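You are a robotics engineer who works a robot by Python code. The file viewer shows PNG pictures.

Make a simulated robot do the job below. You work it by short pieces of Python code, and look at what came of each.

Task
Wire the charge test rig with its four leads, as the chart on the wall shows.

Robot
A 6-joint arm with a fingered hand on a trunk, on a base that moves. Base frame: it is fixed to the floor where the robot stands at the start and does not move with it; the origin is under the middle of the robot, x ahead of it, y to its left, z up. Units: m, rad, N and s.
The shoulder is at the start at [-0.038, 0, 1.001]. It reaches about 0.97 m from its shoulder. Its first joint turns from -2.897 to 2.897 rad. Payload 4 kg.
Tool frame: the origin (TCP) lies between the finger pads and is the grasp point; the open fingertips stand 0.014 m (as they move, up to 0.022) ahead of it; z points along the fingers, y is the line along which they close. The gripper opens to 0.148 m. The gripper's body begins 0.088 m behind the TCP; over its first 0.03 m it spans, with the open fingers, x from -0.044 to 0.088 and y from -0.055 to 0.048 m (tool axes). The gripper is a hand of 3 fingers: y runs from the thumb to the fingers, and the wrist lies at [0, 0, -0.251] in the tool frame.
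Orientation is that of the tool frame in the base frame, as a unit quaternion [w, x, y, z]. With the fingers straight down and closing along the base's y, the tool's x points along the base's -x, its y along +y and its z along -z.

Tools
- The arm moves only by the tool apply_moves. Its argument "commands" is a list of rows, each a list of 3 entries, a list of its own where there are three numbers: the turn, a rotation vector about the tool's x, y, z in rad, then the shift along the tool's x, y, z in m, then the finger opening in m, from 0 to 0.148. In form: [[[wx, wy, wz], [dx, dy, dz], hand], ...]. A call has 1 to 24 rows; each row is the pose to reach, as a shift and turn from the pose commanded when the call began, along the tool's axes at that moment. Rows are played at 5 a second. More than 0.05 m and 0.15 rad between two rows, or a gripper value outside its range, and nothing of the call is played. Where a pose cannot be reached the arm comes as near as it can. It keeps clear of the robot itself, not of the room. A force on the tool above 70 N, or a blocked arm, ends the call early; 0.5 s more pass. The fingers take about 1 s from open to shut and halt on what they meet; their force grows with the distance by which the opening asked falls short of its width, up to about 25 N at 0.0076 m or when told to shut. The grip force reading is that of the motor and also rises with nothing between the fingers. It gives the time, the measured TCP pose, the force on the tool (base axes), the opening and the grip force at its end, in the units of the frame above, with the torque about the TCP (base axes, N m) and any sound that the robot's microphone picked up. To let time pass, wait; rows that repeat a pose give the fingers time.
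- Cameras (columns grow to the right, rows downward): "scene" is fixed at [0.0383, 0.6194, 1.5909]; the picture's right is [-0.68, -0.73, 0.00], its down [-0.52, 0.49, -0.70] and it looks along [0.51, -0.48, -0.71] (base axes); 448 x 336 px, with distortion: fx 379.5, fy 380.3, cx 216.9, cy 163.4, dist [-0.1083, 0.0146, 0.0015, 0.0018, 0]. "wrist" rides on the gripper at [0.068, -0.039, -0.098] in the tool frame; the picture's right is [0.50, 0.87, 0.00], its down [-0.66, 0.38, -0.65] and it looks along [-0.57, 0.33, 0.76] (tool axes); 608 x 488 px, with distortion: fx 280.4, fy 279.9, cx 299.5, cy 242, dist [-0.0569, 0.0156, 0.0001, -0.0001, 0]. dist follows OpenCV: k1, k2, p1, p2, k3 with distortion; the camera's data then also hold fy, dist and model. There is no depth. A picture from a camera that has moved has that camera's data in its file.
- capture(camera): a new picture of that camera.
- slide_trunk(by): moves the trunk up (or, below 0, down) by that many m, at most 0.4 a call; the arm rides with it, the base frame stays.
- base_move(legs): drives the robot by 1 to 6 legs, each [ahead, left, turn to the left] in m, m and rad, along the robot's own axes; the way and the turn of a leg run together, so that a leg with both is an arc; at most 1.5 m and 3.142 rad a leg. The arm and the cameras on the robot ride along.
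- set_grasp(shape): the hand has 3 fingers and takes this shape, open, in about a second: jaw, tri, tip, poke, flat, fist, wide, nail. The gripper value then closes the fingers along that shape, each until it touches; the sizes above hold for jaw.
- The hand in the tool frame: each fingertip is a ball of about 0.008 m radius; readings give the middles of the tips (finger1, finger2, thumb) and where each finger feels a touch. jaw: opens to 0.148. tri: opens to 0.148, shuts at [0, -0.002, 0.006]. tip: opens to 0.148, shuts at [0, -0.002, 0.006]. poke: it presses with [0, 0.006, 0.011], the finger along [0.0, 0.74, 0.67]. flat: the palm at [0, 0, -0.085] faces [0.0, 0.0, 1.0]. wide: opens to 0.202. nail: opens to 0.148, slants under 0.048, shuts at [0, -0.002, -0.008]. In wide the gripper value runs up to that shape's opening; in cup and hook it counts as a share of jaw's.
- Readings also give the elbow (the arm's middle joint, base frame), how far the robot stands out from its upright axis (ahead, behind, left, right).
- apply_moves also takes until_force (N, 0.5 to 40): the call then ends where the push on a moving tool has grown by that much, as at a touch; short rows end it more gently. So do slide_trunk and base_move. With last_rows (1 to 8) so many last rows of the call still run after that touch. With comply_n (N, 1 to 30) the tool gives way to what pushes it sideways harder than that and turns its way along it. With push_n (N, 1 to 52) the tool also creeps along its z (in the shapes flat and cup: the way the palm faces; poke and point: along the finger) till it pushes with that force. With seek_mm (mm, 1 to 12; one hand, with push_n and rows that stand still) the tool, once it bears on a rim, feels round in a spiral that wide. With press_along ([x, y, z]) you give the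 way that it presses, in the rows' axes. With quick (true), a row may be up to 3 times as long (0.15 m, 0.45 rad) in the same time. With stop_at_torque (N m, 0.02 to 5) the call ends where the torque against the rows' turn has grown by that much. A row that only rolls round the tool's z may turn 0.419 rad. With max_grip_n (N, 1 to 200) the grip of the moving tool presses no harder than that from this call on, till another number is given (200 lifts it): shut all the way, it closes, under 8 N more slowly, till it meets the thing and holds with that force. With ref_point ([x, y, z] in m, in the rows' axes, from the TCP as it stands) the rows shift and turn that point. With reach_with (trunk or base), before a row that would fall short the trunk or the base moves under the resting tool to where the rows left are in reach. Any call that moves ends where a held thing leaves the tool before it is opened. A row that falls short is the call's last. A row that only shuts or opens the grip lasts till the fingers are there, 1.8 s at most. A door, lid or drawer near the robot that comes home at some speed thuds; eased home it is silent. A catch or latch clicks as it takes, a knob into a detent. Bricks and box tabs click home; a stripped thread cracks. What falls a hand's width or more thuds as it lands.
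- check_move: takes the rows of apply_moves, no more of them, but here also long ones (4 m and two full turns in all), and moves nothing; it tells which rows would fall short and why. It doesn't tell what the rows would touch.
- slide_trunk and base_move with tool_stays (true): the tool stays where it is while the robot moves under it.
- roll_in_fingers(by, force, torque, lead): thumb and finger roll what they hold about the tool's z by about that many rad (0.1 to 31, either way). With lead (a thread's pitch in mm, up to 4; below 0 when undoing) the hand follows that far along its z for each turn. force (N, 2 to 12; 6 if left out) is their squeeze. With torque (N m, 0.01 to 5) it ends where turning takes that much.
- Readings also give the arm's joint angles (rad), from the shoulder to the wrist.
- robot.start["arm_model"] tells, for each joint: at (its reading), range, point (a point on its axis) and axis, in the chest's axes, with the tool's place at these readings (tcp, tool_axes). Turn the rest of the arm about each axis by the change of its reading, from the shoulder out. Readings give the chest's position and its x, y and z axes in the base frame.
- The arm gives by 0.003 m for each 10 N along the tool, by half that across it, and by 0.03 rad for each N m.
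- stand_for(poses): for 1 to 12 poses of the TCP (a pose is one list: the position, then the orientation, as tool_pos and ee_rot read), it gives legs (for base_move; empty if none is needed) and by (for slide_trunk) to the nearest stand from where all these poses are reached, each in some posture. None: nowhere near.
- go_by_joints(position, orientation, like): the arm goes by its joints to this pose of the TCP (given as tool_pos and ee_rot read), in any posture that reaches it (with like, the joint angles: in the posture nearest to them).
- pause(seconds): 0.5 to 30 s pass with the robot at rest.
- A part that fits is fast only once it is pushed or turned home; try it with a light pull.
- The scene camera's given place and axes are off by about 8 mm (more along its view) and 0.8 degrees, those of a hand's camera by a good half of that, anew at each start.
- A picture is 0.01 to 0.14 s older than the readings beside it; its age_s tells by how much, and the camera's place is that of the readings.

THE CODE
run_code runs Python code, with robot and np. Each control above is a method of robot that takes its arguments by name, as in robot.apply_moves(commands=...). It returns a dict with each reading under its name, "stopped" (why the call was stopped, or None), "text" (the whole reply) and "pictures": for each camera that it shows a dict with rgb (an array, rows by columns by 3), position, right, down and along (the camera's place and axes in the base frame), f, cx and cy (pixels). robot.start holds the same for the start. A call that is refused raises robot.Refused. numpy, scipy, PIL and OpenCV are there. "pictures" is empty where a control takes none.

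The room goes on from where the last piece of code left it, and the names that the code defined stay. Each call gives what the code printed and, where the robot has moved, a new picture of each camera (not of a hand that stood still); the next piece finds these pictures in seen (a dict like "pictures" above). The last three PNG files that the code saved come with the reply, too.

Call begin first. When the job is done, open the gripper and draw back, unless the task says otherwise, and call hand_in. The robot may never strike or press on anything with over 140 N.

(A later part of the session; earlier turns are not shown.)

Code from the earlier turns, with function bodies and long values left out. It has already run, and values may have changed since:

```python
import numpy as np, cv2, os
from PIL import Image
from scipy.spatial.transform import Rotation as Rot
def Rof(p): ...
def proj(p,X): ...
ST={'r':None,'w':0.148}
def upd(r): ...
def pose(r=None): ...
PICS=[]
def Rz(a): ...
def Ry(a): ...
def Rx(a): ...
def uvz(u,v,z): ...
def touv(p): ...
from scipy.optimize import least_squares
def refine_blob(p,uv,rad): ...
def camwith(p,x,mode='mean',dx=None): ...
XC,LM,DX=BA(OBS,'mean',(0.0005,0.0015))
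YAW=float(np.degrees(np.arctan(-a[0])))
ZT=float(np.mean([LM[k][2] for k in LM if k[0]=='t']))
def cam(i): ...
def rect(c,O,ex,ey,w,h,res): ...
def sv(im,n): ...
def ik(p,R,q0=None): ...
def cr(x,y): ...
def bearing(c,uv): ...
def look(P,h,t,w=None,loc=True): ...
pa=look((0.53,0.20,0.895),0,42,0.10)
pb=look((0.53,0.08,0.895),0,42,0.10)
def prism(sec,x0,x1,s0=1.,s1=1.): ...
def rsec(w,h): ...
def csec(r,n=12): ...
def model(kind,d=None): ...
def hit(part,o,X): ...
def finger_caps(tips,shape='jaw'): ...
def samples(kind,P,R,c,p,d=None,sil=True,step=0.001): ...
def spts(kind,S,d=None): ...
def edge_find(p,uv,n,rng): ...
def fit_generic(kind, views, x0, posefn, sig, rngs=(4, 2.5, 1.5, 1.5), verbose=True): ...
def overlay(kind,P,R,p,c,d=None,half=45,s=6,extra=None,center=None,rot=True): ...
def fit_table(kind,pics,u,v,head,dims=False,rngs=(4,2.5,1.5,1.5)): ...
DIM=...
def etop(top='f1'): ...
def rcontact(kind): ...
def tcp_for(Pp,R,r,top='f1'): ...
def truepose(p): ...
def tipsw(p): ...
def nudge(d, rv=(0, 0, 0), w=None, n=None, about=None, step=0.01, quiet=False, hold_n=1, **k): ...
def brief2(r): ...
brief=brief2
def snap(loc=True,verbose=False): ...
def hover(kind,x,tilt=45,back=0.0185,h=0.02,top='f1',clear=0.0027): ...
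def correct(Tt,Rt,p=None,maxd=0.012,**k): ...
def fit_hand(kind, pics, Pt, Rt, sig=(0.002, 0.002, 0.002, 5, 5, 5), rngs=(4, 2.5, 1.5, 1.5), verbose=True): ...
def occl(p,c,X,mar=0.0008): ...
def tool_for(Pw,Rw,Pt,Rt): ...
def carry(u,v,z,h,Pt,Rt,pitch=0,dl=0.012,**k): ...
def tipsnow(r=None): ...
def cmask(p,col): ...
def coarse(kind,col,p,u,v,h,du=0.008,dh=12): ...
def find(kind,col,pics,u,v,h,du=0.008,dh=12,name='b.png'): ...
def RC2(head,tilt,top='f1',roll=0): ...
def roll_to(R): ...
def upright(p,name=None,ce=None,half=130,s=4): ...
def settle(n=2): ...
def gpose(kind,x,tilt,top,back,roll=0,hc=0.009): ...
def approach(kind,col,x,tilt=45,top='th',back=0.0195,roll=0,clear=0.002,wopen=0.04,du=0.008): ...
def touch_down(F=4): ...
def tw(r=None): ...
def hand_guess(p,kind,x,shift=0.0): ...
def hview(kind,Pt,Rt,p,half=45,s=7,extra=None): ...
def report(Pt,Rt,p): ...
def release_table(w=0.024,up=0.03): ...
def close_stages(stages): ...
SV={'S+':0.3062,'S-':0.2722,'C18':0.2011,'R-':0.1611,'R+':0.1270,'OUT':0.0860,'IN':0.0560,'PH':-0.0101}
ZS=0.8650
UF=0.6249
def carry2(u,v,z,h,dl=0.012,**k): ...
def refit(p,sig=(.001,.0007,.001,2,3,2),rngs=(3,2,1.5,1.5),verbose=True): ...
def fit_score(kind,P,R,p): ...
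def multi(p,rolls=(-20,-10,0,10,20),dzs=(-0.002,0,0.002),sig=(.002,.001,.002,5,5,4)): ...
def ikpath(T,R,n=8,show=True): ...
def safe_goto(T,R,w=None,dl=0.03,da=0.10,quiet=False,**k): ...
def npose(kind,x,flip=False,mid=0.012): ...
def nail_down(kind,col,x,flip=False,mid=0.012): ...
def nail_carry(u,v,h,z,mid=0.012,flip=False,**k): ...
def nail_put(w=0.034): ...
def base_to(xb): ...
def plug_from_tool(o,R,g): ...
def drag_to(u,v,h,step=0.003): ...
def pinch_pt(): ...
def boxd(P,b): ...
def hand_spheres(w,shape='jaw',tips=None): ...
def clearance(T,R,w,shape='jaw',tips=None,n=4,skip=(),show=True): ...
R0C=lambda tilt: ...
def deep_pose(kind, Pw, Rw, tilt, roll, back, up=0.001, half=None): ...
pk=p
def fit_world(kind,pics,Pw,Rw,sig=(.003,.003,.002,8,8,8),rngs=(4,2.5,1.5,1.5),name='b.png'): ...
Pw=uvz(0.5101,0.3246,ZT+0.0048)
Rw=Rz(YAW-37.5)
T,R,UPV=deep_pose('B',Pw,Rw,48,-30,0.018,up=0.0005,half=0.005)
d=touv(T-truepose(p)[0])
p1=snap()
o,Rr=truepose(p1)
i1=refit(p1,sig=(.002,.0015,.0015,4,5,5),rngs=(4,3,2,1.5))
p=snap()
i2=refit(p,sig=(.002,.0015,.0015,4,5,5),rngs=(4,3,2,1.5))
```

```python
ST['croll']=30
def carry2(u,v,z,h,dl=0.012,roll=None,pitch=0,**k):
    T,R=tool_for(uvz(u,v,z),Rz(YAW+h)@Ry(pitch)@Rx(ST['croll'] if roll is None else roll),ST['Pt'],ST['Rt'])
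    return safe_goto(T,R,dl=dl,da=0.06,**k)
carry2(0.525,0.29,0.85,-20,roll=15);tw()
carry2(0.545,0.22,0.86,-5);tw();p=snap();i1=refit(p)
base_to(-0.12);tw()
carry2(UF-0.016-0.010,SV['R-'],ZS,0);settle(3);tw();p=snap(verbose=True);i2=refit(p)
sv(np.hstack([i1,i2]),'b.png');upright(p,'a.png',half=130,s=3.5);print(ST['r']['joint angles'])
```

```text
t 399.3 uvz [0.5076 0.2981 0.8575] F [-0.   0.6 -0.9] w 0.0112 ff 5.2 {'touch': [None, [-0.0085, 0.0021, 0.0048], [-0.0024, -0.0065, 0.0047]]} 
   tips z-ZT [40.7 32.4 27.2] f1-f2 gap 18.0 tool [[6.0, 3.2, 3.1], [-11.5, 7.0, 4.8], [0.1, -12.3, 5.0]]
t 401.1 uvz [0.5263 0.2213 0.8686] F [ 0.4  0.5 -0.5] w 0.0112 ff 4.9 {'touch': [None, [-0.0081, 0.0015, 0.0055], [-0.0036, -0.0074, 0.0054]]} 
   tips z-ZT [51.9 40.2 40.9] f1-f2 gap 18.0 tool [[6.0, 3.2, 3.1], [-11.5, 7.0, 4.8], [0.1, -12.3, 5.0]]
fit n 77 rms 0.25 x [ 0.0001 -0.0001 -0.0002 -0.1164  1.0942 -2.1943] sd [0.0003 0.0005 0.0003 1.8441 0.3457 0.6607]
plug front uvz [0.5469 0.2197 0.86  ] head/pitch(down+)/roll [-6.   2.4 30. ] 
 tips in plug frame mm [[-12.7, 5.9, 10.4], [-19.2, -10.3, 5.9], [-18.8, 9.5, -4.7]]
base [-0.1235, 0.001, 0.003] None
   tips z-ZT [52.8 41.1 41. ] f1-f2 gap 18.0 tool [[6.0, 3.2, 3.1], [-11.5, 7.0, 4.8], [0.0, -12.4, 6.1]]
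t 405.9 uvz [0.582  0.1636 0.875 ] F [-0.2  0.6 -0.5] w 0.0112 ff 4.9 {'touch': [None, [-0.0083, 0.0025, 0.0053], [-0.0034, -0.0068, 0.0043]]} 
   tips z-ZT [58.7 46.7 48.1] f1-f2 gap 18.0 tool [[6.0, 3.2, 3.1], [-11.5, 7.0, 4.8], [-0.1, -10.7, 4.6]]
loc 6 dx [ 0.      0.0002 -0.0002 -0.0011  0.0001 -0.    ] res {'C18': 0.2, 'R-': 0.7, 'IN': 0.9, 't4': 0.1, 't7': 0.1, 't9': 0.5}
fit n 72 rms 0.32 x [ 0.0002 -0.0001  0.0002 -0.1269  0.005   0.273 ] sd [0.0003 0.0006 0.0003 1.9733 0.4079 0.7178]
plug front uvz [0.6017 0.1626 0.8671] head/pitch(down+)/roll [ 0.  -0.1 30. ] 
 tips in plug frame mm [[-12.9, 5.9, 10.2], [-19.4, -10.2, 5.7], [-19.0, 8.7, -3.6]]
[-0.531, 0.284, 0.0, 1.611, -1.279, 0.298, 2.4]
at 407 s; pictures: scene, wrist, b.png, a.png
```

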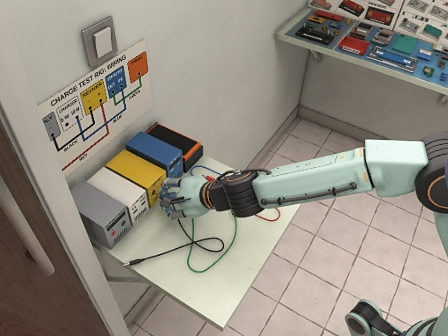

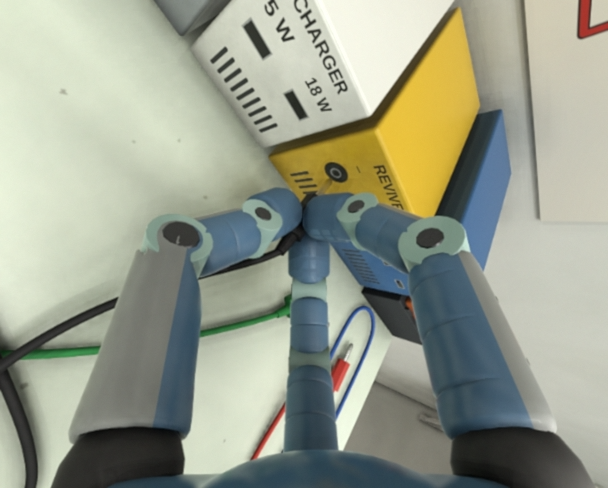

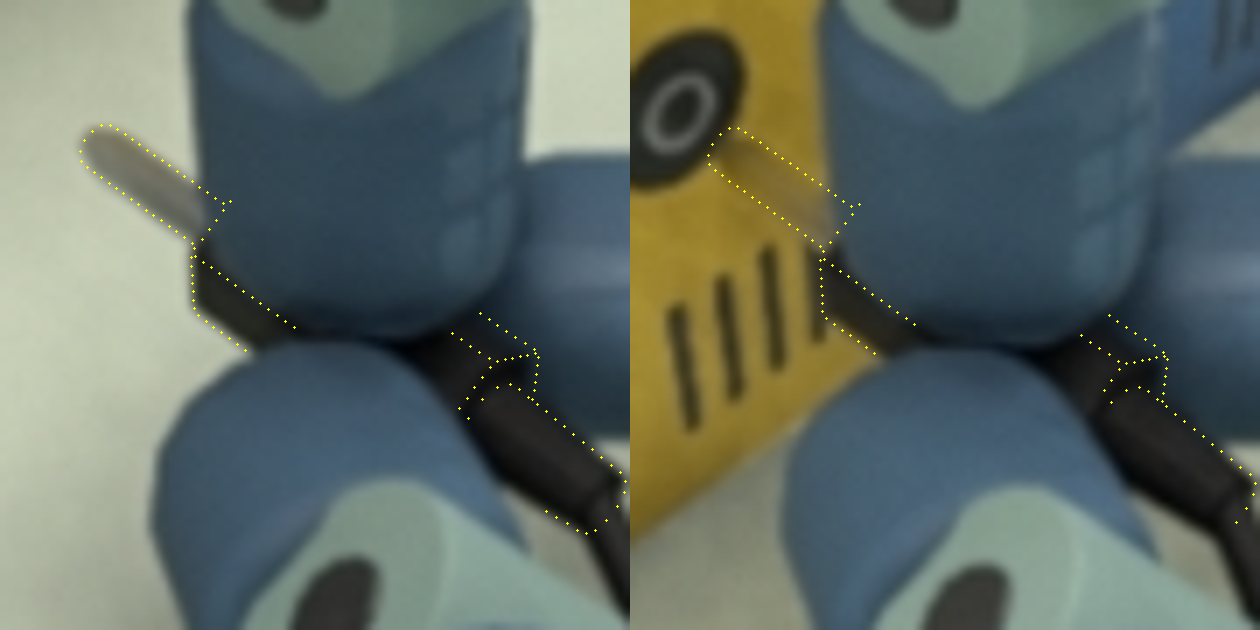

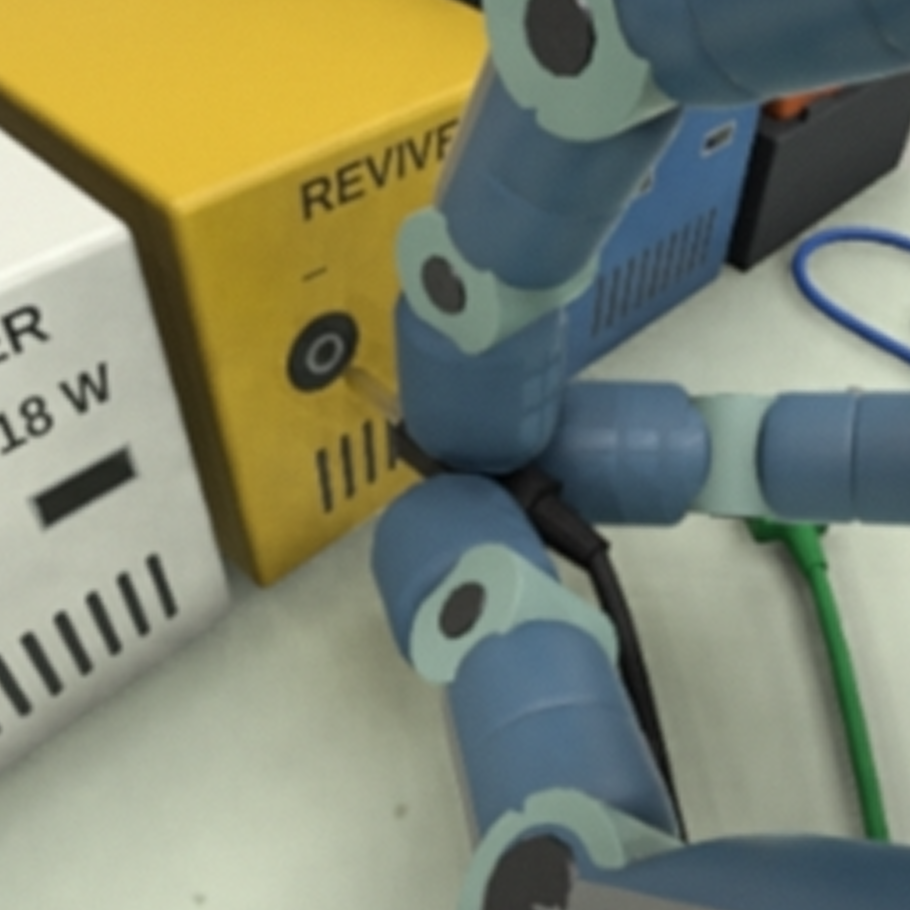

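```python
RES=0.00025;FV0,FV1,FZ0,FZ1=-0.05,0.335,0.818,0.915
def face_rect(p,c):
    im=rect(c,uvz(UF,FV1,FZ1),uvz(0,-1,0),np.array([0,0,-1.]),FV1-FV0,FZ1-FZ0,RES).astype(np.float32)
    h,w=im.shape[:2];xs,ys=np.meshgrid(np.arange(0,w,4),np.arange(0,h,4))
    X=uvz(UF,FV1,FZ1)+(xs[...,None]*RES)*uvz(0,-1,0)+(ys[...,None]*RES)*np.array([0,0,-1.]);X=X.reshape(-1,3)
    Xc=(X-c['position'])@Rof(c);ok=(Xc[:,2]>0.02)&(abs(Xc[:,0]/Xc[:,2])<1.1)&(abs(Xc[:,1]/Xc[:,2])<0.85)&(Xc[:,1]/Xc[:,2]<0.72)
    ok&=~occl(p,c,X,0.003)
    return im,cv2.resize(ok.reshape(xs.shape).astype(np.uint8),(w,h),interpolation=cv2.INTER_NEAREST)>0
ims=[]
for q in (PICS[2],PICS[3],PICS[4],pa,pb):
    im,ok=face_rect(q,cam(q));gI=im.mean(2);hp=gI-cv2.GaussianBlur(gI,(0,0),10);ims.append(np.where(ok,hp,np.nan))
import warnings;warnings.filterwarnings('ignore')
TEX=np.nan_to_num(np.nanmedian(np.array(ims),0)).astype(np.float32)
PATCH=[]
for nm,(v0,v1,top) in {'s':(0.254,0.323,0.909),'c':(0.187,0.245,0.896),'r':(0.110,0.178,0.896),'m':(0.041,0.101,0.909),'p':(-0.03,0.01,0.873)}.items():
    for v in np.arange(v0+0.008,v1-0.0079,0.008):
        for z in np.arange(0.829,top-0.006,0.007):
            x,y=int((FV1-v)/RES),int((FZ1-z)/RES);t=TEX[y-22:y+23,x-22:x+23]
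            gx,gy=cv2.Sobel(t,cv2.CV_32F,1,0),cv2.Sobel(t,cv2.CV_32F,0,1);ev=np.linalg.eigvalsh(np.array([[(gx*gx).mean(),(gx*gy).mean()],[(gx*gy).mean(),(gy*gy).mean()]]))
            usb=any(abs(v-s)<0.011 and abs(z-ZS)<0.008 for s in(0.231,0.2011,0.086,0.056))
            if ev[0]>60 and not usb and (nm!='p' or abs(z-ZS)<0.004): PATCH.append((x,y))
print(len(PATCH))
def face_obs(p,c,rng=9):
    im,ok=face_rect(p,c);gI=im.mean(2);hp=gI-cv2.GaussianBlur(gI,(0,0),10);obs=[]
    for x,y in PATCH:
        if y-22-rng<0 or y+23+rng>hp.shape[0] or not ok[y-24:y+25,x-24:x+25].all(): continue
        m=cv2.matchTemplate(hp[y-22-rng:y+23+rng,x-22-rng:x+23+rng],TEX[y-22:y+23,x-22:x+23],cv2.TM_CCOEFF_NORMED)
        j,i=np.unravel_index(m.argmax(),m.shape)
        if m[j,i]<0.7 or min(i,j)==0 or max(i,j)==2*rng: continue
        dx=i-rng+0.5*(m[j,i-1]-m[j,i+1])/(m[j,i-1]-2*m[j,i]+m[j,i+1]);dy=j-rng+0.5*(m[j-1,i]-m[j+1,i])/(m[j-1,i]-2*m[j,i]+m[j+1,i])
        obs.append((uvz(UF,FV1-x*RES,FZ1-y*RES),proj(c,uvz(UF,FV1-(x+dx)*RES,FZ1-(y+dy)*RES))))
    return obs
def speck_obs(p,c,search):
    obs=[];g=p['rgb'].astype(float).max(2)
    for k in LM:
        if k[0]!='t' or (LM[k]-c['position'])@c['along']<0.03 or occl(p,c,LM[k][None],0.003)[0]: continue
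        if (c['position'][2]-ZT)/np.linalg.norm(LM[k]-c['position'])<0.35: continue
        uv0=proj(c,LM[k]);uv=refine_blob(p,uv0,2.6)
        if uv is None or np.linalg.norm(uv-uv0)>search: continue
        x,y=int(round(uv[0])),int(round(uv[1]));pt=g[y-5:y+6,x-5:x+6];bg=np.median(pt)
        if bg>120 and 6<bg-g[y,x]<110 and pt.min()>g[y,x]-8: obs.append((LM[k],uv))
    return obs
def localize(p,keys=None,verbose=True,prior=(0.0006,0.0015)):
    dx=np.zeros(6)
    for it in range(2):
        c=camwith(p,XC,'mean',dx);fo=face_obs(p,c,9 if it==0 else 4);so=speck_obs(p,c,3.5 if it==0 else 1.2);obs=fo+so
        if len(obs)<2: p['dx']=dx;return dx
        X=np.array([o[0] for o in obs]);U=np.array([o[1] for o in obs]);sg=np.array([0.2*max(1,np.sqrt(len(fo)/8))]*len(fo)+[0.3]*len(so))[:,None]
        def f(d):
            e=((proj(camwith(p,XC,'mean',d),X)-U)/sg).ravel();return np.r_[np.sign(e)*np.sqrt(4*np.log1p(e*e/4)),d[:3]/prior[0],d[3:]/prior[1]]
        s=least_squares(f,dx+1e-7,x_scale=0.001);dx=s.x
    e=np.linalg.norm(proj(camwith(p,XC,'mean',dx),X)-U,axis=1)
    if verbose: print('loc face',len(fo),'specks',len(so),'median px',round(float(np.median(e)),2),'dx',np.round(dx*1000,1))
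    p['dx']=dx;return dx
localize(p);report(ST['Pt'],ST['Rt'],p)
sv(np.clip(TEX*2+128,0,255).astype(np.uint8),'b.png')
def nose_len(k): return DIM[k]['S'] if k!='B' else 0.016
def aim_view(p,sock,name='a.png'):
    k=ST['g']['kind'];o,R=truepose(p);Pw=o+R@ST['Pt'];Rw=R@ST['Rt'];c=cam(p)
    N=touv(Pw+Rw[:,0]*nose_len(k));print('nose gap/dv/dz mm',np.round((N-[UF,SV[sock],ZS])*1000,2))
    D=DIM[k];ring=[(0.0022*np.cos(a),0.0022*np.sin(a)) for a in np.arange(0,6.3,0.4)] if k=='B' else [(a*(D['Ws']/2+.0007),b*(D['Hs']/2+.0008)) for a in np.linspace(-1,1,9) for b in(-1,1)]
    ex=np.array([uvz(UF,SV[sock]+a,ZS+b) for a,b in ring])
    im=np.rot90(overlay(k,Pw,Rw,p,c,None,42,8,extra=ex,center=Pw+Rw[:,0]*0.003,rot=False));ce=proj(c,Pw+Rw[:,0]*0.003);x0,y0=int(ce[0])-42,int(ce[1])-42
    raw=np.rot90(np.array(Image.fromarray(p['rgb']).crop((x0,y0,x0+84,y0+84)).resize((672,672),Image.BICUBIC)))
    raw=(255*(raw/255.)**0.7).astype(np.uint8)
    if name: sv(np.hstack([raw,im]),name)
    return N
def align(sock,gap,p=None,rot=True):
    p=p or snap();k=ST['g']['kind'];o,R=truepose(p);Pw=o+R@ST['Pt'];Rw=R@ST['Rt'];N=Pw+Rw[:,0]*nose_len(k)
    d=np.array([UF-gap,SV[sock],ZS])-touv(N)
    rv=np.degrees(touv(Rot.from_matrix(Rz(YAW)@Rx(ST['croll'])@Rw.T).as_rotvec())) if rot else np.zeros(3)
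    if k=='B': rv[0]=0
    print('align mm',np.round(d*1000,1),'deg',np.round(rv,1))
    return nudge(d,rv,about=N+pose()[0]-o,step=0.002,hold_n=3,quiet=True)
align('R-',0.003,p);p=snap(verbose=True);refit(p,sig=(.0005,.0004,.0005,1,1,1));aim_view(p,'R-')
```

```text
118
loc face 39 specks 3 median px 0.21 dx [ 0.1 -0.  -0.4 -0.4  0.7  0.2]
plug front uvz [0.6016 0.1625 0.8669] head/pitch(down+)/roll [ 0.  -0.1 30.1] 
 tips in plug frame mm [[-12.9, 5.9, 10.2], [-19.4, -10.2, 5.7], [-19.0, 8.7, -3.6]]
align mm [ 4.3 -1.4 -1.9] deg [ 0.   0.1 -0. ]
loc face 38 specks 3 median px 0.25 dx [ 0.9  0.3 -1.  -0.7  0.6  0.6]
fit n 73 rms 0.29 x [ 0.0003  0.0003  0.0001  0.015  -0.2917  1.2052] sd [0.0002 0.0003 0.0002 0.9872 0.3535 0.5857]
plug front uvz [0.605  0.1609 0.8647] head/pitch(down+)/roll [ 0.9 -1.  30.1] 
 tips in plug frame mm [[-13.1, 5.6, 10.1], [-18.9, -10.9, 4.7], [-19.1, 8.4, -3.6]]
nose gap/dv/dz mm [-3.95  0.03 -0.07]
at 408 s; pictures: scene, wrist, b.png, a.png
```

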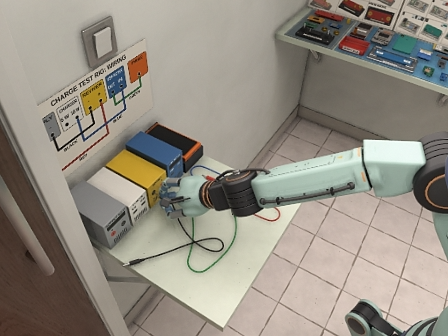

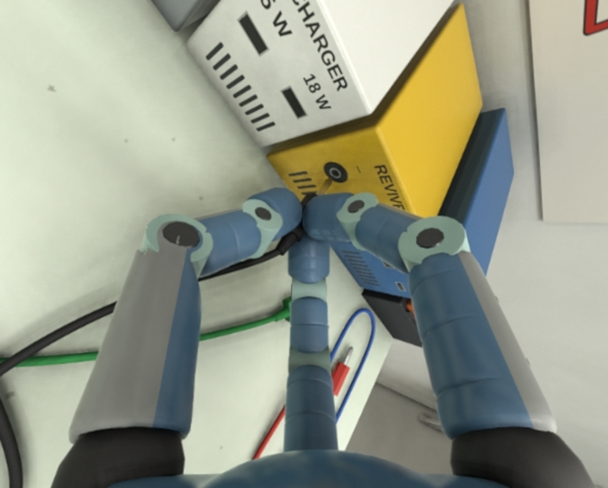

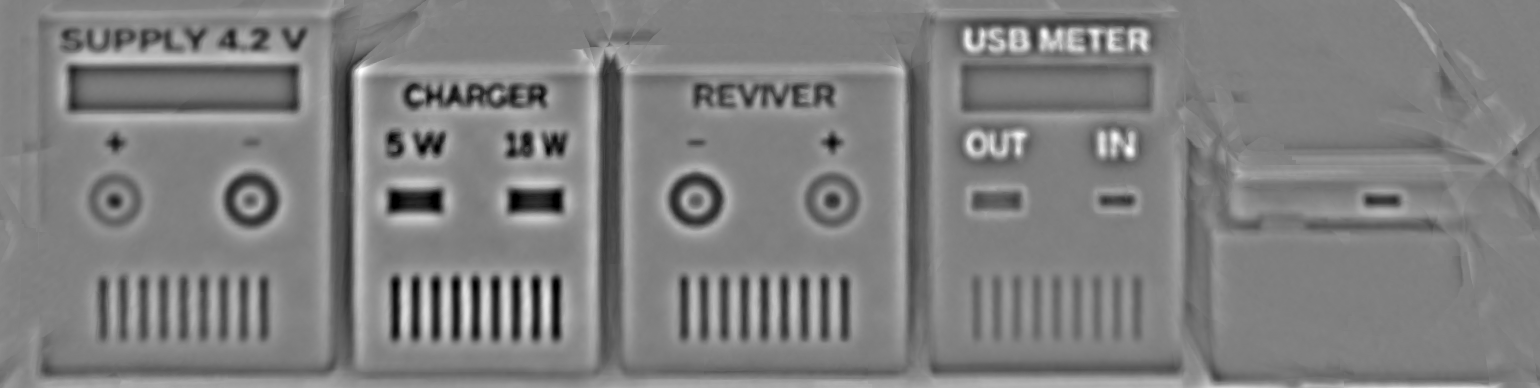

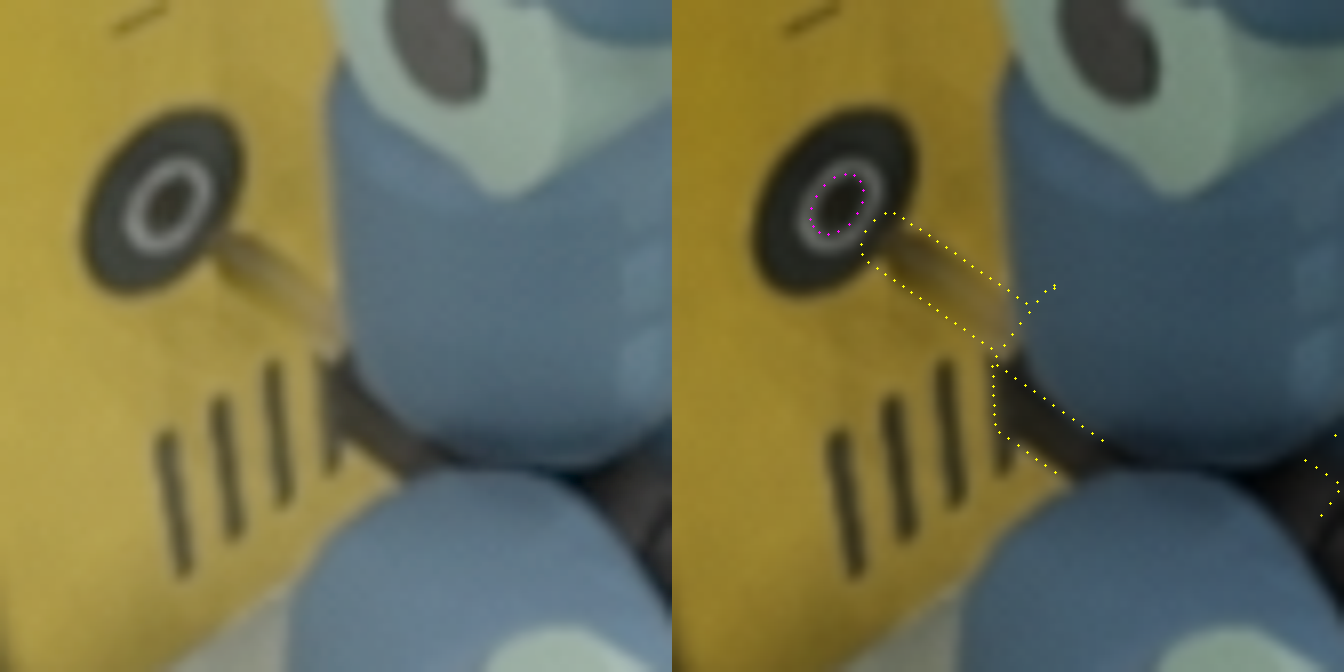

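```python
r=nudge((0.009,0,0),step=0.0005,until_force=2.5,hold_n=0);r=settle();brief(r);tw();p=snap(verbose=True);N=aim_view(p,'R-')
```

```text
t 410.6 uvz [0.5887 0.1593 0.8717] F [-1.9  0.2  0.6] w 0.0108 ff 4.8 {'touch': [None, [-0.0083, 0.001, 0.0057], [-0.0026, -0.0068, 0.0056]], 'stopped in row 10': "the force on the tool changed by as much as was asked; the commanded pose now lies on the row's line, as far along as the tool got"} STOP:stopped in row 10: the force on the tool changed by as much as was asked; the commanded pose now lies on the row's line, as far along as the tool got
t 411.3 uvz [0.5887 0.1593 0.8717] F [-1.3  0.2 -0.1] w 0.0108 ff 5.6 {'touch': [None, [-0.0081, 0.0007, 0.0058], [-0.0031, -0.0065, 0.0058]]} 
   tips z-ZT [55.3 42.4 44.7] f1-f2 gap 17.8 tool [[6.0, 3.2, 3.1], [-11.4, 6.0, 5.7], [-0.1, -10.7, 4.6]]
loc face 36 specks 3 median px 0.25 dx [-0.4  0.2 -0.8 -0.5  1.4  0.3]
nose gap/dv/dz mm [-0.52 -1.11 -0.92]
at 411 s; pictures: scene, wrist, a.png
```

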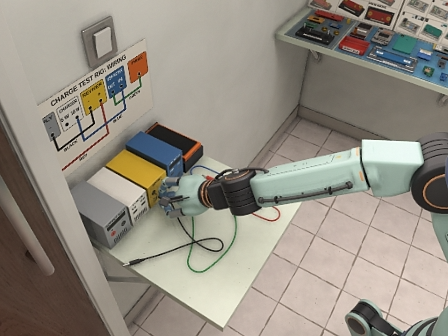

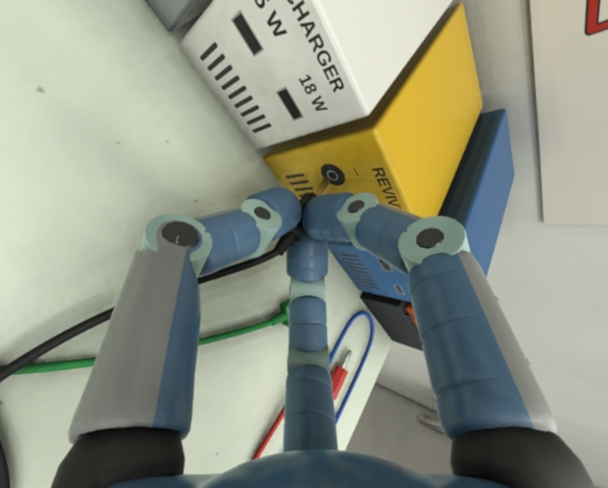

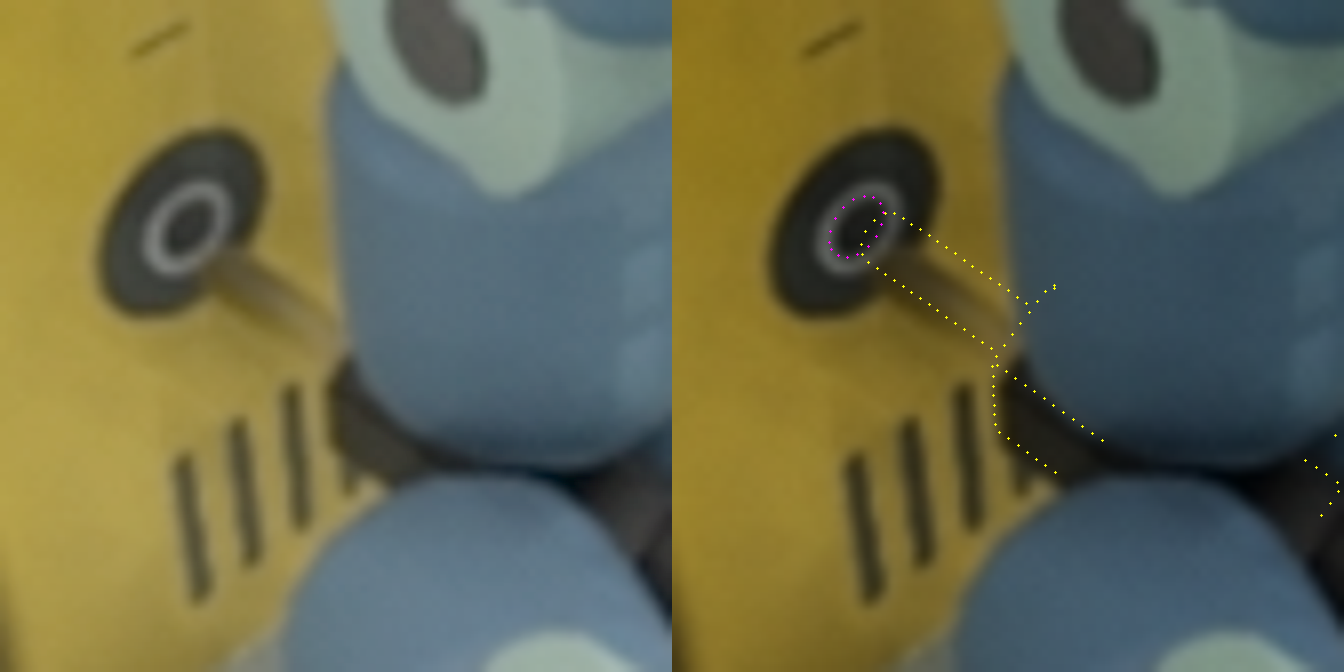

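```python
def face_zoom(p,sock,du=0.0,half=0.014,res=0.00004):
    c=cam(p);im=rect(c,uvz(UF-du,SV[sock]+half,ZS+half),uvz(0,-1,0),np.array([0,0,-1.]),2*half,2*half,res).astype(float)
    lo,hi=np.percentile(im,1),np.percentile(im,99.7);im=(np.clip((im-lo)/(hi-lo),0,1)**0.7*255).astype(np.uint8).copy();n=im.shape[0]
    for k in range(-12,13,2):
        x=int(n/2+k*0.001/res)
        for y in range(0,n,14): im[y,x]=im[x,y]=(255,255,255) if k else (255,0,255)
        cv2.putText(im,'%d'%(-k),(x-6,12),0,0.4,(255,255,255),1);cv2.putText(im,'%d'%(-k),(0,x+4),0,0.4,(255,255,255),1)
    return im
sv(np.hstack([face_zoom(p,'R-',0.0),face_zoom(p,'R-',0.002)]),'a.png')
sv(refit(p,sig=(.001,.001,.001,1,3,3)),'b.png');aim_view(p,'R-',None)
```

```text
fit n 70 rms 0.22 x [-0.0005 -0.0005 -0.0011 -0.0548  1.0855 -0.4104] sd [0.0004 0.0007 0.0003 0.9837 0.5579 1.0823]
plug front uvz [0.6079 0.1599 0.8623] head/pitch(down+)/roll [ 1.1  0.2 30. ] 
 tips in plug frame mm [[-12.8, 6.1, 11.2], [-19.0, -9.6, 5.4], [-18.6, 8.9, -2.6]]
nose gap/dv/dz mm [-1.01 -0.9  -2.72]
at 411 s; pictures: a.png, b.png
```

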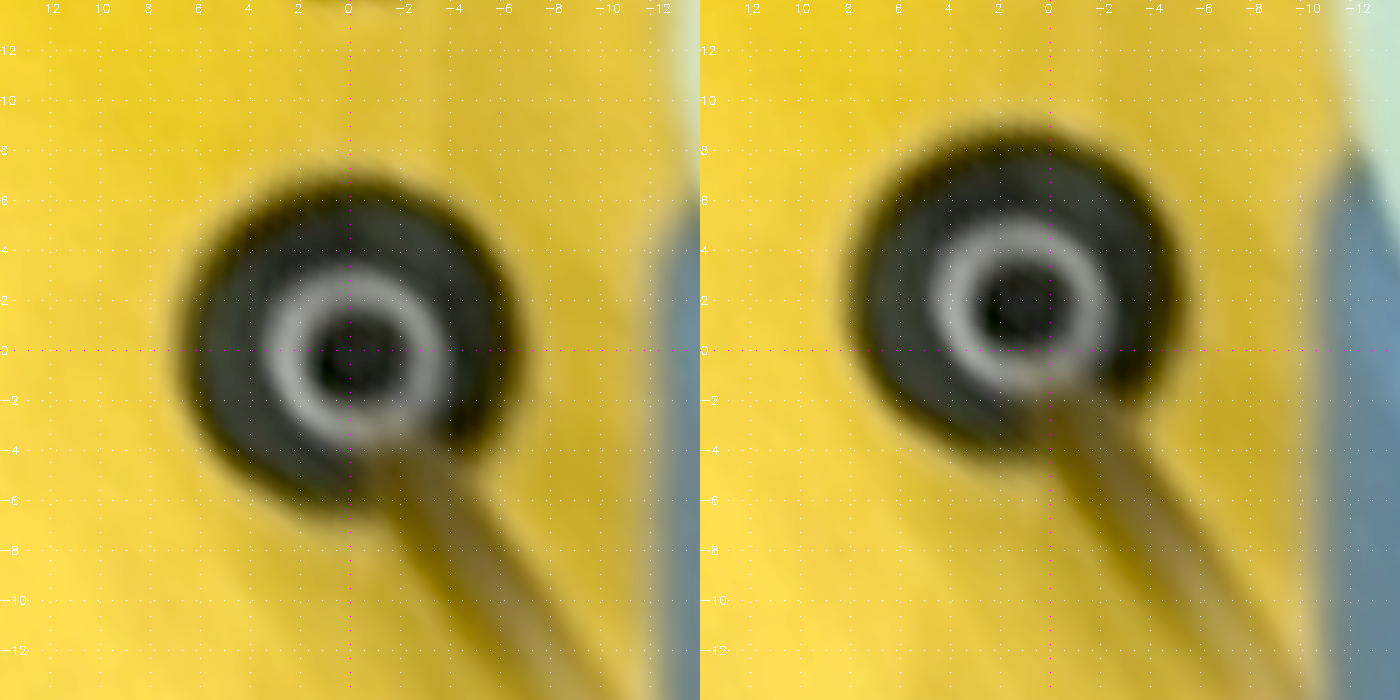

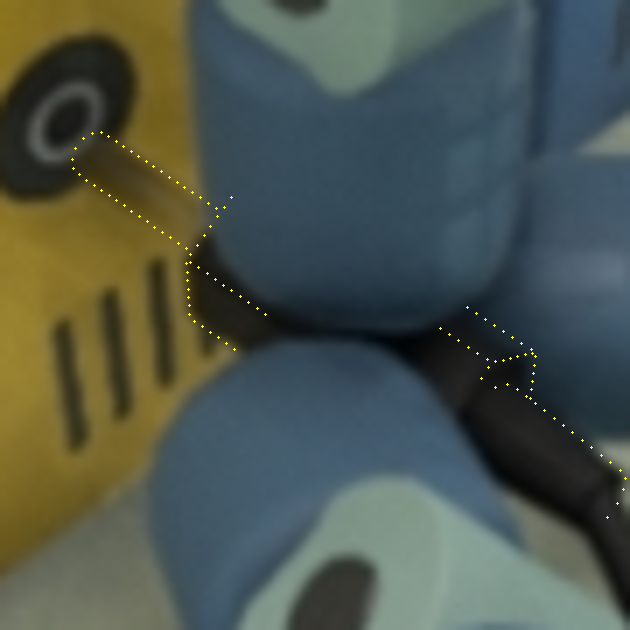

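```python
r=nudge((-0.0005,0.0008,0.0022),n=3,hold_n=3);tw();p=snap();i1=face_zoom(p,'R-',0.0)
r=nudge((0.006,0,0),step=0.0005,until_force=2.5,hold_n=0);r=settle();brief(r);tw();p=snap();refit(p,sig=(.001,.0007,.001,1,3,3));aim_view(p,'R-',None)
sv(np.hstack([i1,face_zoom(p,'R-',0.0)]),'a.png')
```

```text
t 412.6 uvz [0.5861 0.1606 0.8723] F [ 0.  -0.1  0.1] w 0.0108 ff 5.2 {'touch': [None, [-0.0085, 0.001, 0.0061], [-0.0026, -0.0071, 0.0059]]} 
   tips z-ZT [55.9 43.  43.8] f1-f2 gap 17.8 tool [[6.0, 3.2, 3.1], [-11.4, 6.0, 5.7], [0.3, -12.3, 6.6]]
t 413.9 uvz [0.587  0.1602 0.8743] F [-1.2 -0.3 -0.7] w 0.0113 ff 5.1 {'touch': [None, [-0.0075, 0.0009, 0.0043], [-0.0027, -0.0067, 0.005]], 'stopped in row 4': "the force on the tool changed by as much as was asked; the commanded pose now lies on the row's line, as far along as the tool got"} STOP:stopped in row 4: the force on the tool changed by as much as was asked; the commanded pose now lies on the row's line, as far along as the tool got
t 414.6 uvz [0.587  0.1602 0.8742] F [-1.2  0.1  0. ] w 0.0112 ff 5.3 {'touch': [None, [-0.0079, 0.0003, 0.0042], [-0.0024, -0.0074, 0.005]]} 
   tips z-ZT [57.8 46.  46.5] f1-f2 gap 17.4 tool [[6.0, 3.2, 3.1], [-11.0, 6.7, 4.9], [-0.2, -11.7, 5.1]]
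fit n 75 rms 0.29 x [-0.0002 -0.0005  0.0002 -0.0716 -2.6239  1.9079] sd [0.0003 0.0005 0.0003 0.9889 0.5039 0.9925]
plug front uvz [0.6079 0.1604 0.8656] head/pitch(down+)/roll [ 1.5 -3.  29.9] 
 tips in plug frame mm [[-11.9, 6.4, 10.9], [-19.0, -8.9, 6.5], [-18.2, 9.8, -3.7]]
nose gap/dv/dz mm [-1.   -0.33  1.42]
at 415 s; pictures: scene, wrist, a.png
```

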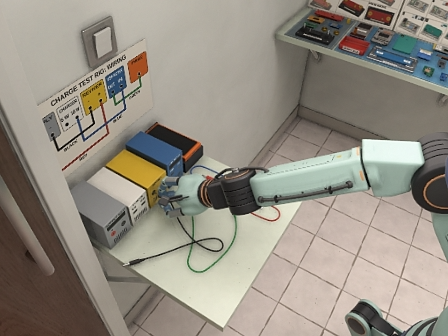

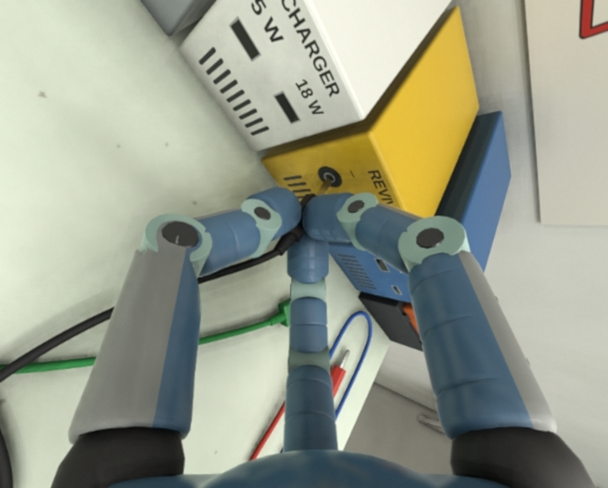

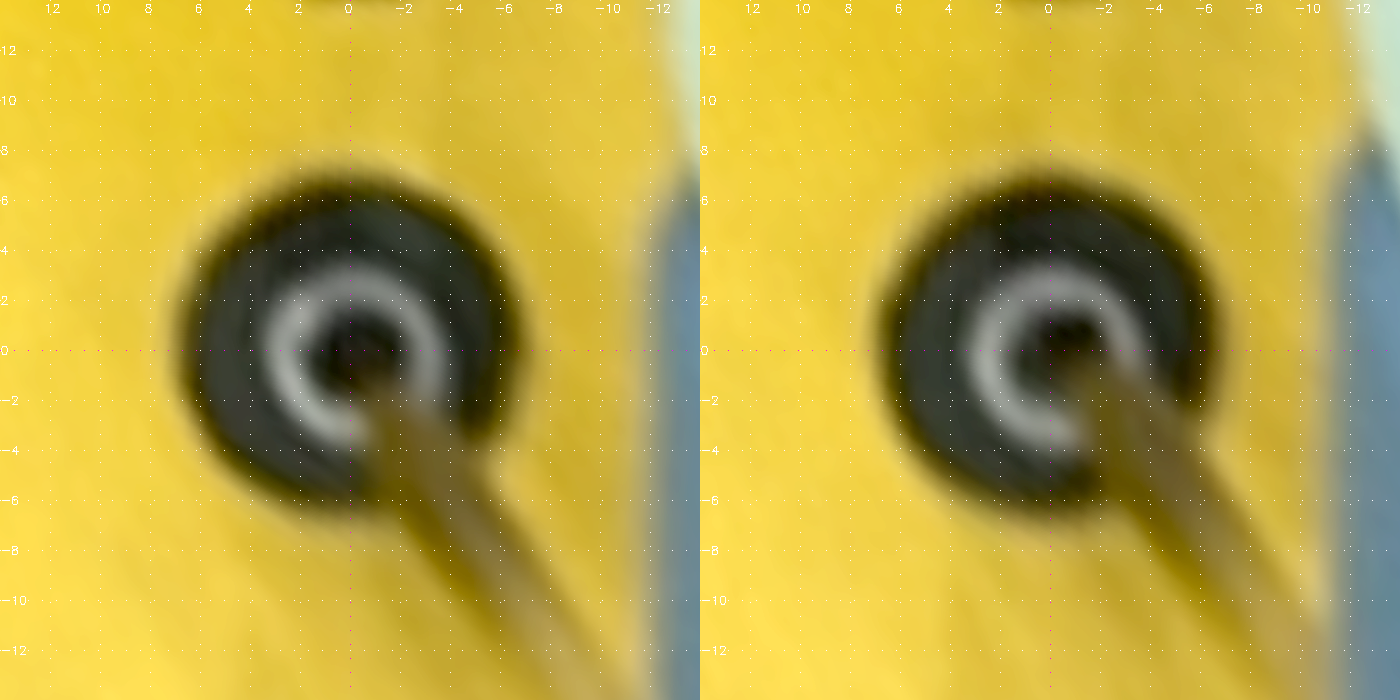

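```python
r=nudge((0.0005,0.0007,-0.0003),n=2,hold_n=2);tw()
r=nudge((0.005,0,0),step=0.0005,until_force=3,hold_n=0);r=settle();brief(r);tw();p=snap();i2=refit(p,sig=(.001,.0007,.001,1,3,3));aim_view(p,'R-',None)
sv(face_zoom(p,'R-',0.0),'a.png');sv(i2,'b.png')
```

```text
t 415.5 uvz [0.5885 0.1615 0.8739] F [-1.3 -0.2 -0.1] w 0.0112 ff 5.2 {'touch': [None, [-0.0088, 0.0005, 0.0049], [-0.0035, -0.0069, 0.0051]]} 
   tips z-ZT [57.5 44.9 46.2] f1-f2 gap 17.4 tool [[6.0, 3.2, 3.1], [-11.2, 5.3, 5.1], [-0.2, -11.7, 5.1]]
t 417.2 uvz [0.5887 0.1629 0.8728] F [-2.1  0.2 -0.6] w 0.0113 ff 5.4 {'touch': [None, [-0.008, 0.0013, 0.0045], [-0.0031, -0.0081, 0.0052]], 'stopped in row 6': "the force on the tool changed by as much as was asked; the commanded pose now lies on the row's line, as far along as the tool got"} STOP:stopped in row 6: the force on the tool changed by as much as was asked; the commanded pose now lies on the row's line, as far along as the tool got
t 417.9 uvz [0.5885 0.1629 0.8729] F [-2.1 -0.1 -0.3] w 0.0112 ff 5.5 {'touch': [None, [-0.0075, 0.002, 0.0054], [-0.0038, -0.0077, 0.0047]]} 
   tips z-ZT [56.5 45.1 45.8] f1-f2 gap 16.9 tool [[6.0, 3.2, 3.1], [-10.4, 6.8, 5.0], [0.5, -11.1, 5.2]]
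fit n 71 rms 0.31 x [ 0.0001 -0.0005 -0.      0.0678 -1.8363 -0.7932] sd [0.0003 0.0006 0.0003 0.9947 0.4899 0.9163]
plug front uvz [0.6084 0.161  0.865 ] head/pitch(down+)/roll [-0.1 -4.2 30.1] 
 tips in plug frame mm [[-11.7, 7.0, 10.8], [-18.3, -8.0, 6.9], [-17.9, 10.4, -3.0]]
nose gap/dv/dz mm [-0.55 -0.18  1.21]
at 418 s; pictures: scene, wrist, a.png, b.png
```

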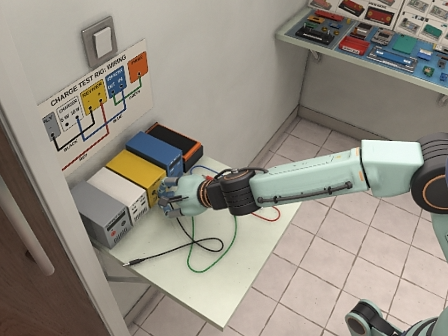

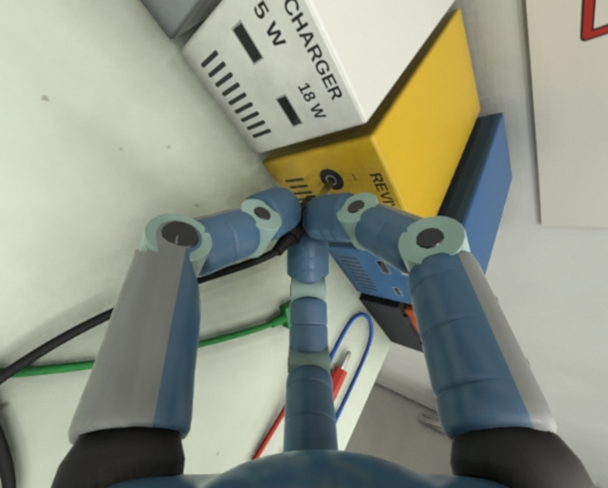

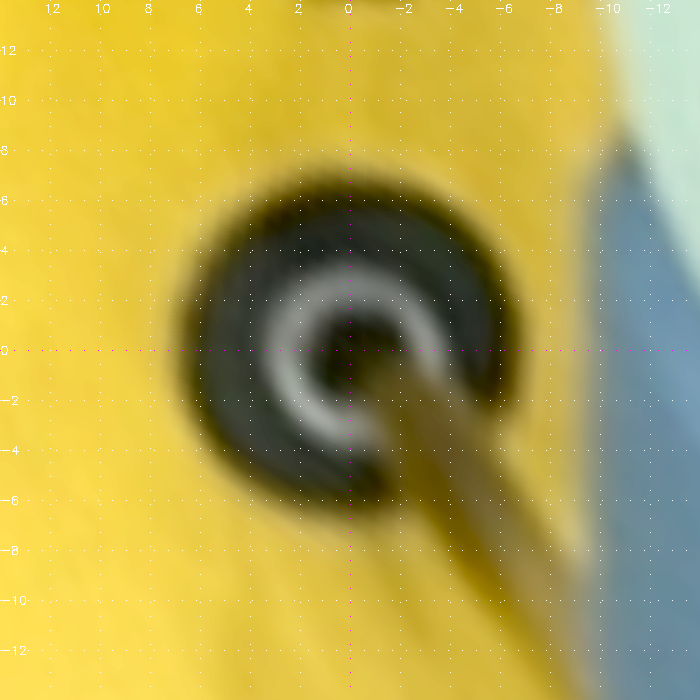

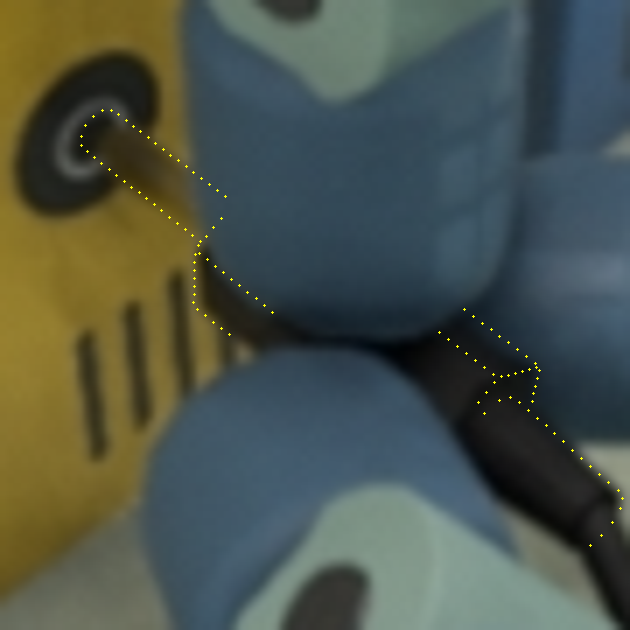

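```python
def nose(p,sock):
    k=ST['g']['kind'];o,R=truepose(p);Pw=o+R@ST['Pt'];Rw=R@ST['Rt'];N=Pw+Rw[:,0]*nose_len(k)
    return touv(N)-[UF,SV[sock],ZS],N,Rw,o
def servo(sock,gap,dv=0,dz=0,tol=0.00035,its=4,rot=True,sig=(.0006,.0004,.0006,1,2,2)):
    for it in range(its+1):
        p=snap();refit(p,sig=sig if it==0 else (.0002,.0002,.0002,.5,.5,.5),verbose=False);e,N,Rw,o=nose(p,sock)
        d=np.array([-gap,dv,dz])-e
        rv=np.degrees(touv(Rot.from_matrix(Rz(YAW)@Rx(ST['croll'])@Rw.T).as_rotvec()))
        if ST['g']['kind']=='B': rv[0]=0
        if not rot or it>0: rv*=0
        if (np.abs(d[1:]).max()<tol and abs(d[0])<0.0012 and np.abs(rv).max()<1.5) or it==its: break
        nudge(d,rv,about=N+pose()[0]-o,step=0.002,hold_n=2,quiet=True)
    print('servo its',it,'nose mm',np.round(e*1000,2),'angles',np.round(Rot.from_matrix(Rz(YAW).T@Rw).as_euler('ZYX',degrees=True),1));return p
def poke(sock,L=0.006,F=2.2,sig=(.001,.0005,.0007,1,2,2)):
    p0,R0=pose();n=int(L/0.0005);d=R0.T@uvz(L,0,0)
    r=upd(robot.apply_moves(commands=[[[0,0,0],(d*i/n).tolist(),ST['w']] for i in range(1,n+1)],until_force=F));st=bool(r['stopped']);r=settle(2)
    p=snap();refit(p,sig=sig,verbose=False);e,N,Rw,o=nose(p,sock)
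    print('poke stopped',st,'F',np.round(touv(r['mean force']),1),'ff',r['finger_force'],'nose mm',np.round(e*1000,2),'angles',np.round(Rot.from_matrix(Rz(YAW).T@Rw).as_euler('ZYX',degrees=True),1));return p,e
nudge((-0.003,0,0),n=3,hold_n=2,quiet=True)
p=servo('R-',0.0025,0.0005,0.0004);i1=face_zoom(p,'R-')
p,e=poke('R-');sv(np.hstack([i1,face_zoom(p,'R-')]),'a.png')
```

```text
servo its 4 nose mm [-2.8   0.49  1.08] angles [-1.2 -0.1 30. ]
poke stopped False F [-1.5  0.1 -0.1] ff 5.4 nose mm [3.26 0.55 1.51] angles [-2.  -1.7 30. ]
at 425 s; pictures: scene, wrist, a.png
```

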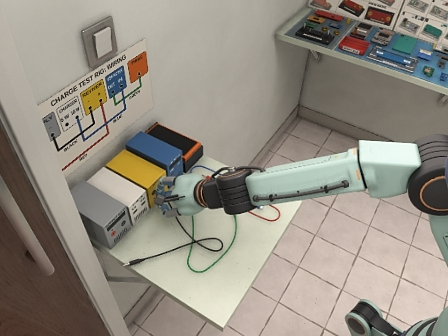

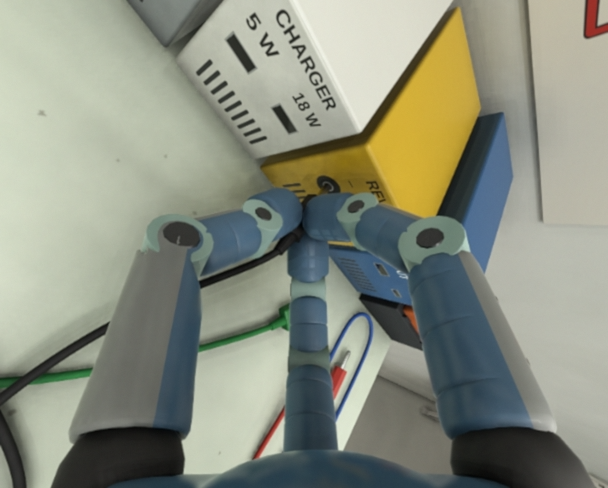

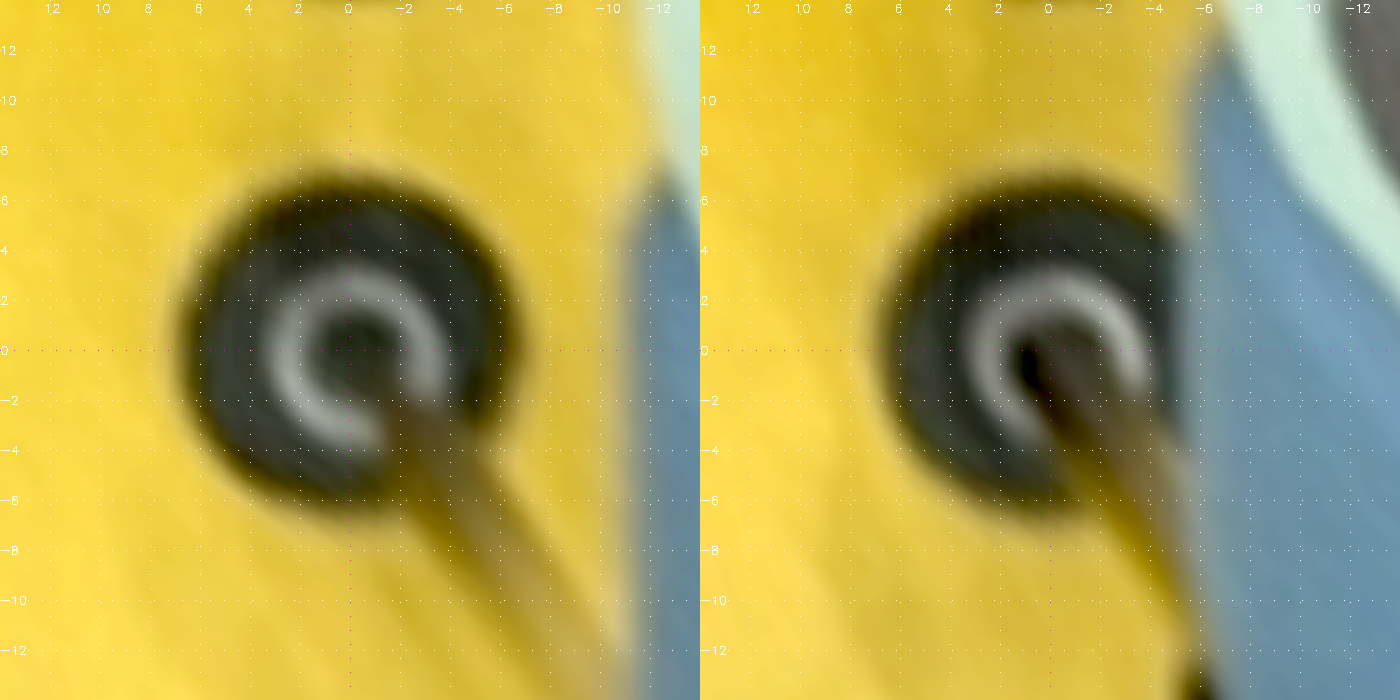

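```python
for i in range(3):
    p,e=poke('R-',0.004,3.0);report(ST['Pt'],ST['Rt'],p)
    if touv(ST['r']['mean force'])[0]<-3.5: break
sv(hview('B',ST['Pt'],ST['Rt'],p),'b.png');upright(p,'a.png',half=100,s=4.5);print(ST['r']['text'])
```

```text
poke stopped True F [-1.5  0.1  0.1] ff 4.4 nose mm [ 4.66 -0.05  0.17] angles [-2.4  0.1 30. ]
plug front uvz [0.6136 0.1617 0.8652] head/pitch(down+)/roll [-2.4  0.1 30. ] 
 tips in plug frame mm [[-12.5, 7.3, 10.7], [-17.9, -8.5, 6.7], [-18.2, 10.5, -3.3]]
poke stopped False F [-2.9  0.4  0.5] ff 5.5 nose mm [6.92 0.18 0.94] angles [-1.2 -0.9 29.9]
plug front uvz [0.6158 0.1616 0.8657] head/pitch(down+)/roll [-1.2 -0.9 29.9] 
 tips in plug frame mm [[-12.0, 7.1, 10.5], [-17.9, -8.5, 6.5], [-17.7, 10.5, -3.5]]
poke stopped True F [-2.4 -0.3  0.2] ff 5.1 nose mm [9.48 0.16 1.07] angles [-1.  -1.4 30. ]
plug front uvz [0.6184 0.1615 0.8657] head/pitch(down+)/roll [-1.  -1.4 30. ] 
 tips in plug frame mm [[-11.7, 7.1, 10.3], [-17.7, -8.5, 6.4], [-17.4, 10.5, -3.6]]
t: 433.8
tool_pos: [0.5426, 0.3035, 0.8749]
ee_rot: [0.058, 0.837, 0.321, 0.439]
wrist_force: [-2.3, -0.6, 0.9]
mean force: [-2.28, -0.85, 0.19]
moment: [0.0, 0.02, -0.01]
gripper_width: 0.0115
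finger_force: 5.1
shape: jaw
fingertips: [[0.006, 0.0032, 0.0031], [-0.0105, 0.0073, 0.0053], [0.0005, -0.0111, 0.0052]]
touch: [[0.0023, 0.0018, 0.009], [-0.008, 0.0017, 0.0057], [-0.0032, -0.0061, 0.0057]]
joint angles: [-0.531, 0.335, 0.0, 1.518, -1.124, 0.337, 2.253]
elbow: [0.0772, 0.0825, 1.1563]
joints allow a turn about the tool's z of: [0.698, -5.236]
trunk travel left (down, up): [-0.012, 0.305]
robot x, y, heading: [-0.1236, 0.001, 0.003]
stands out: [0.69, 0.309, 0.377, 0.26]
chest position: [-0.1677, -0.001, 0.8668]
chest axes: [[0.97, 0.0059, -0.243], [-0.006, 1.0, 0.0001], [0.243, 0.0014, 0.97]]
at 434 s; pictures: scene, wrist, b.png, a.png
```

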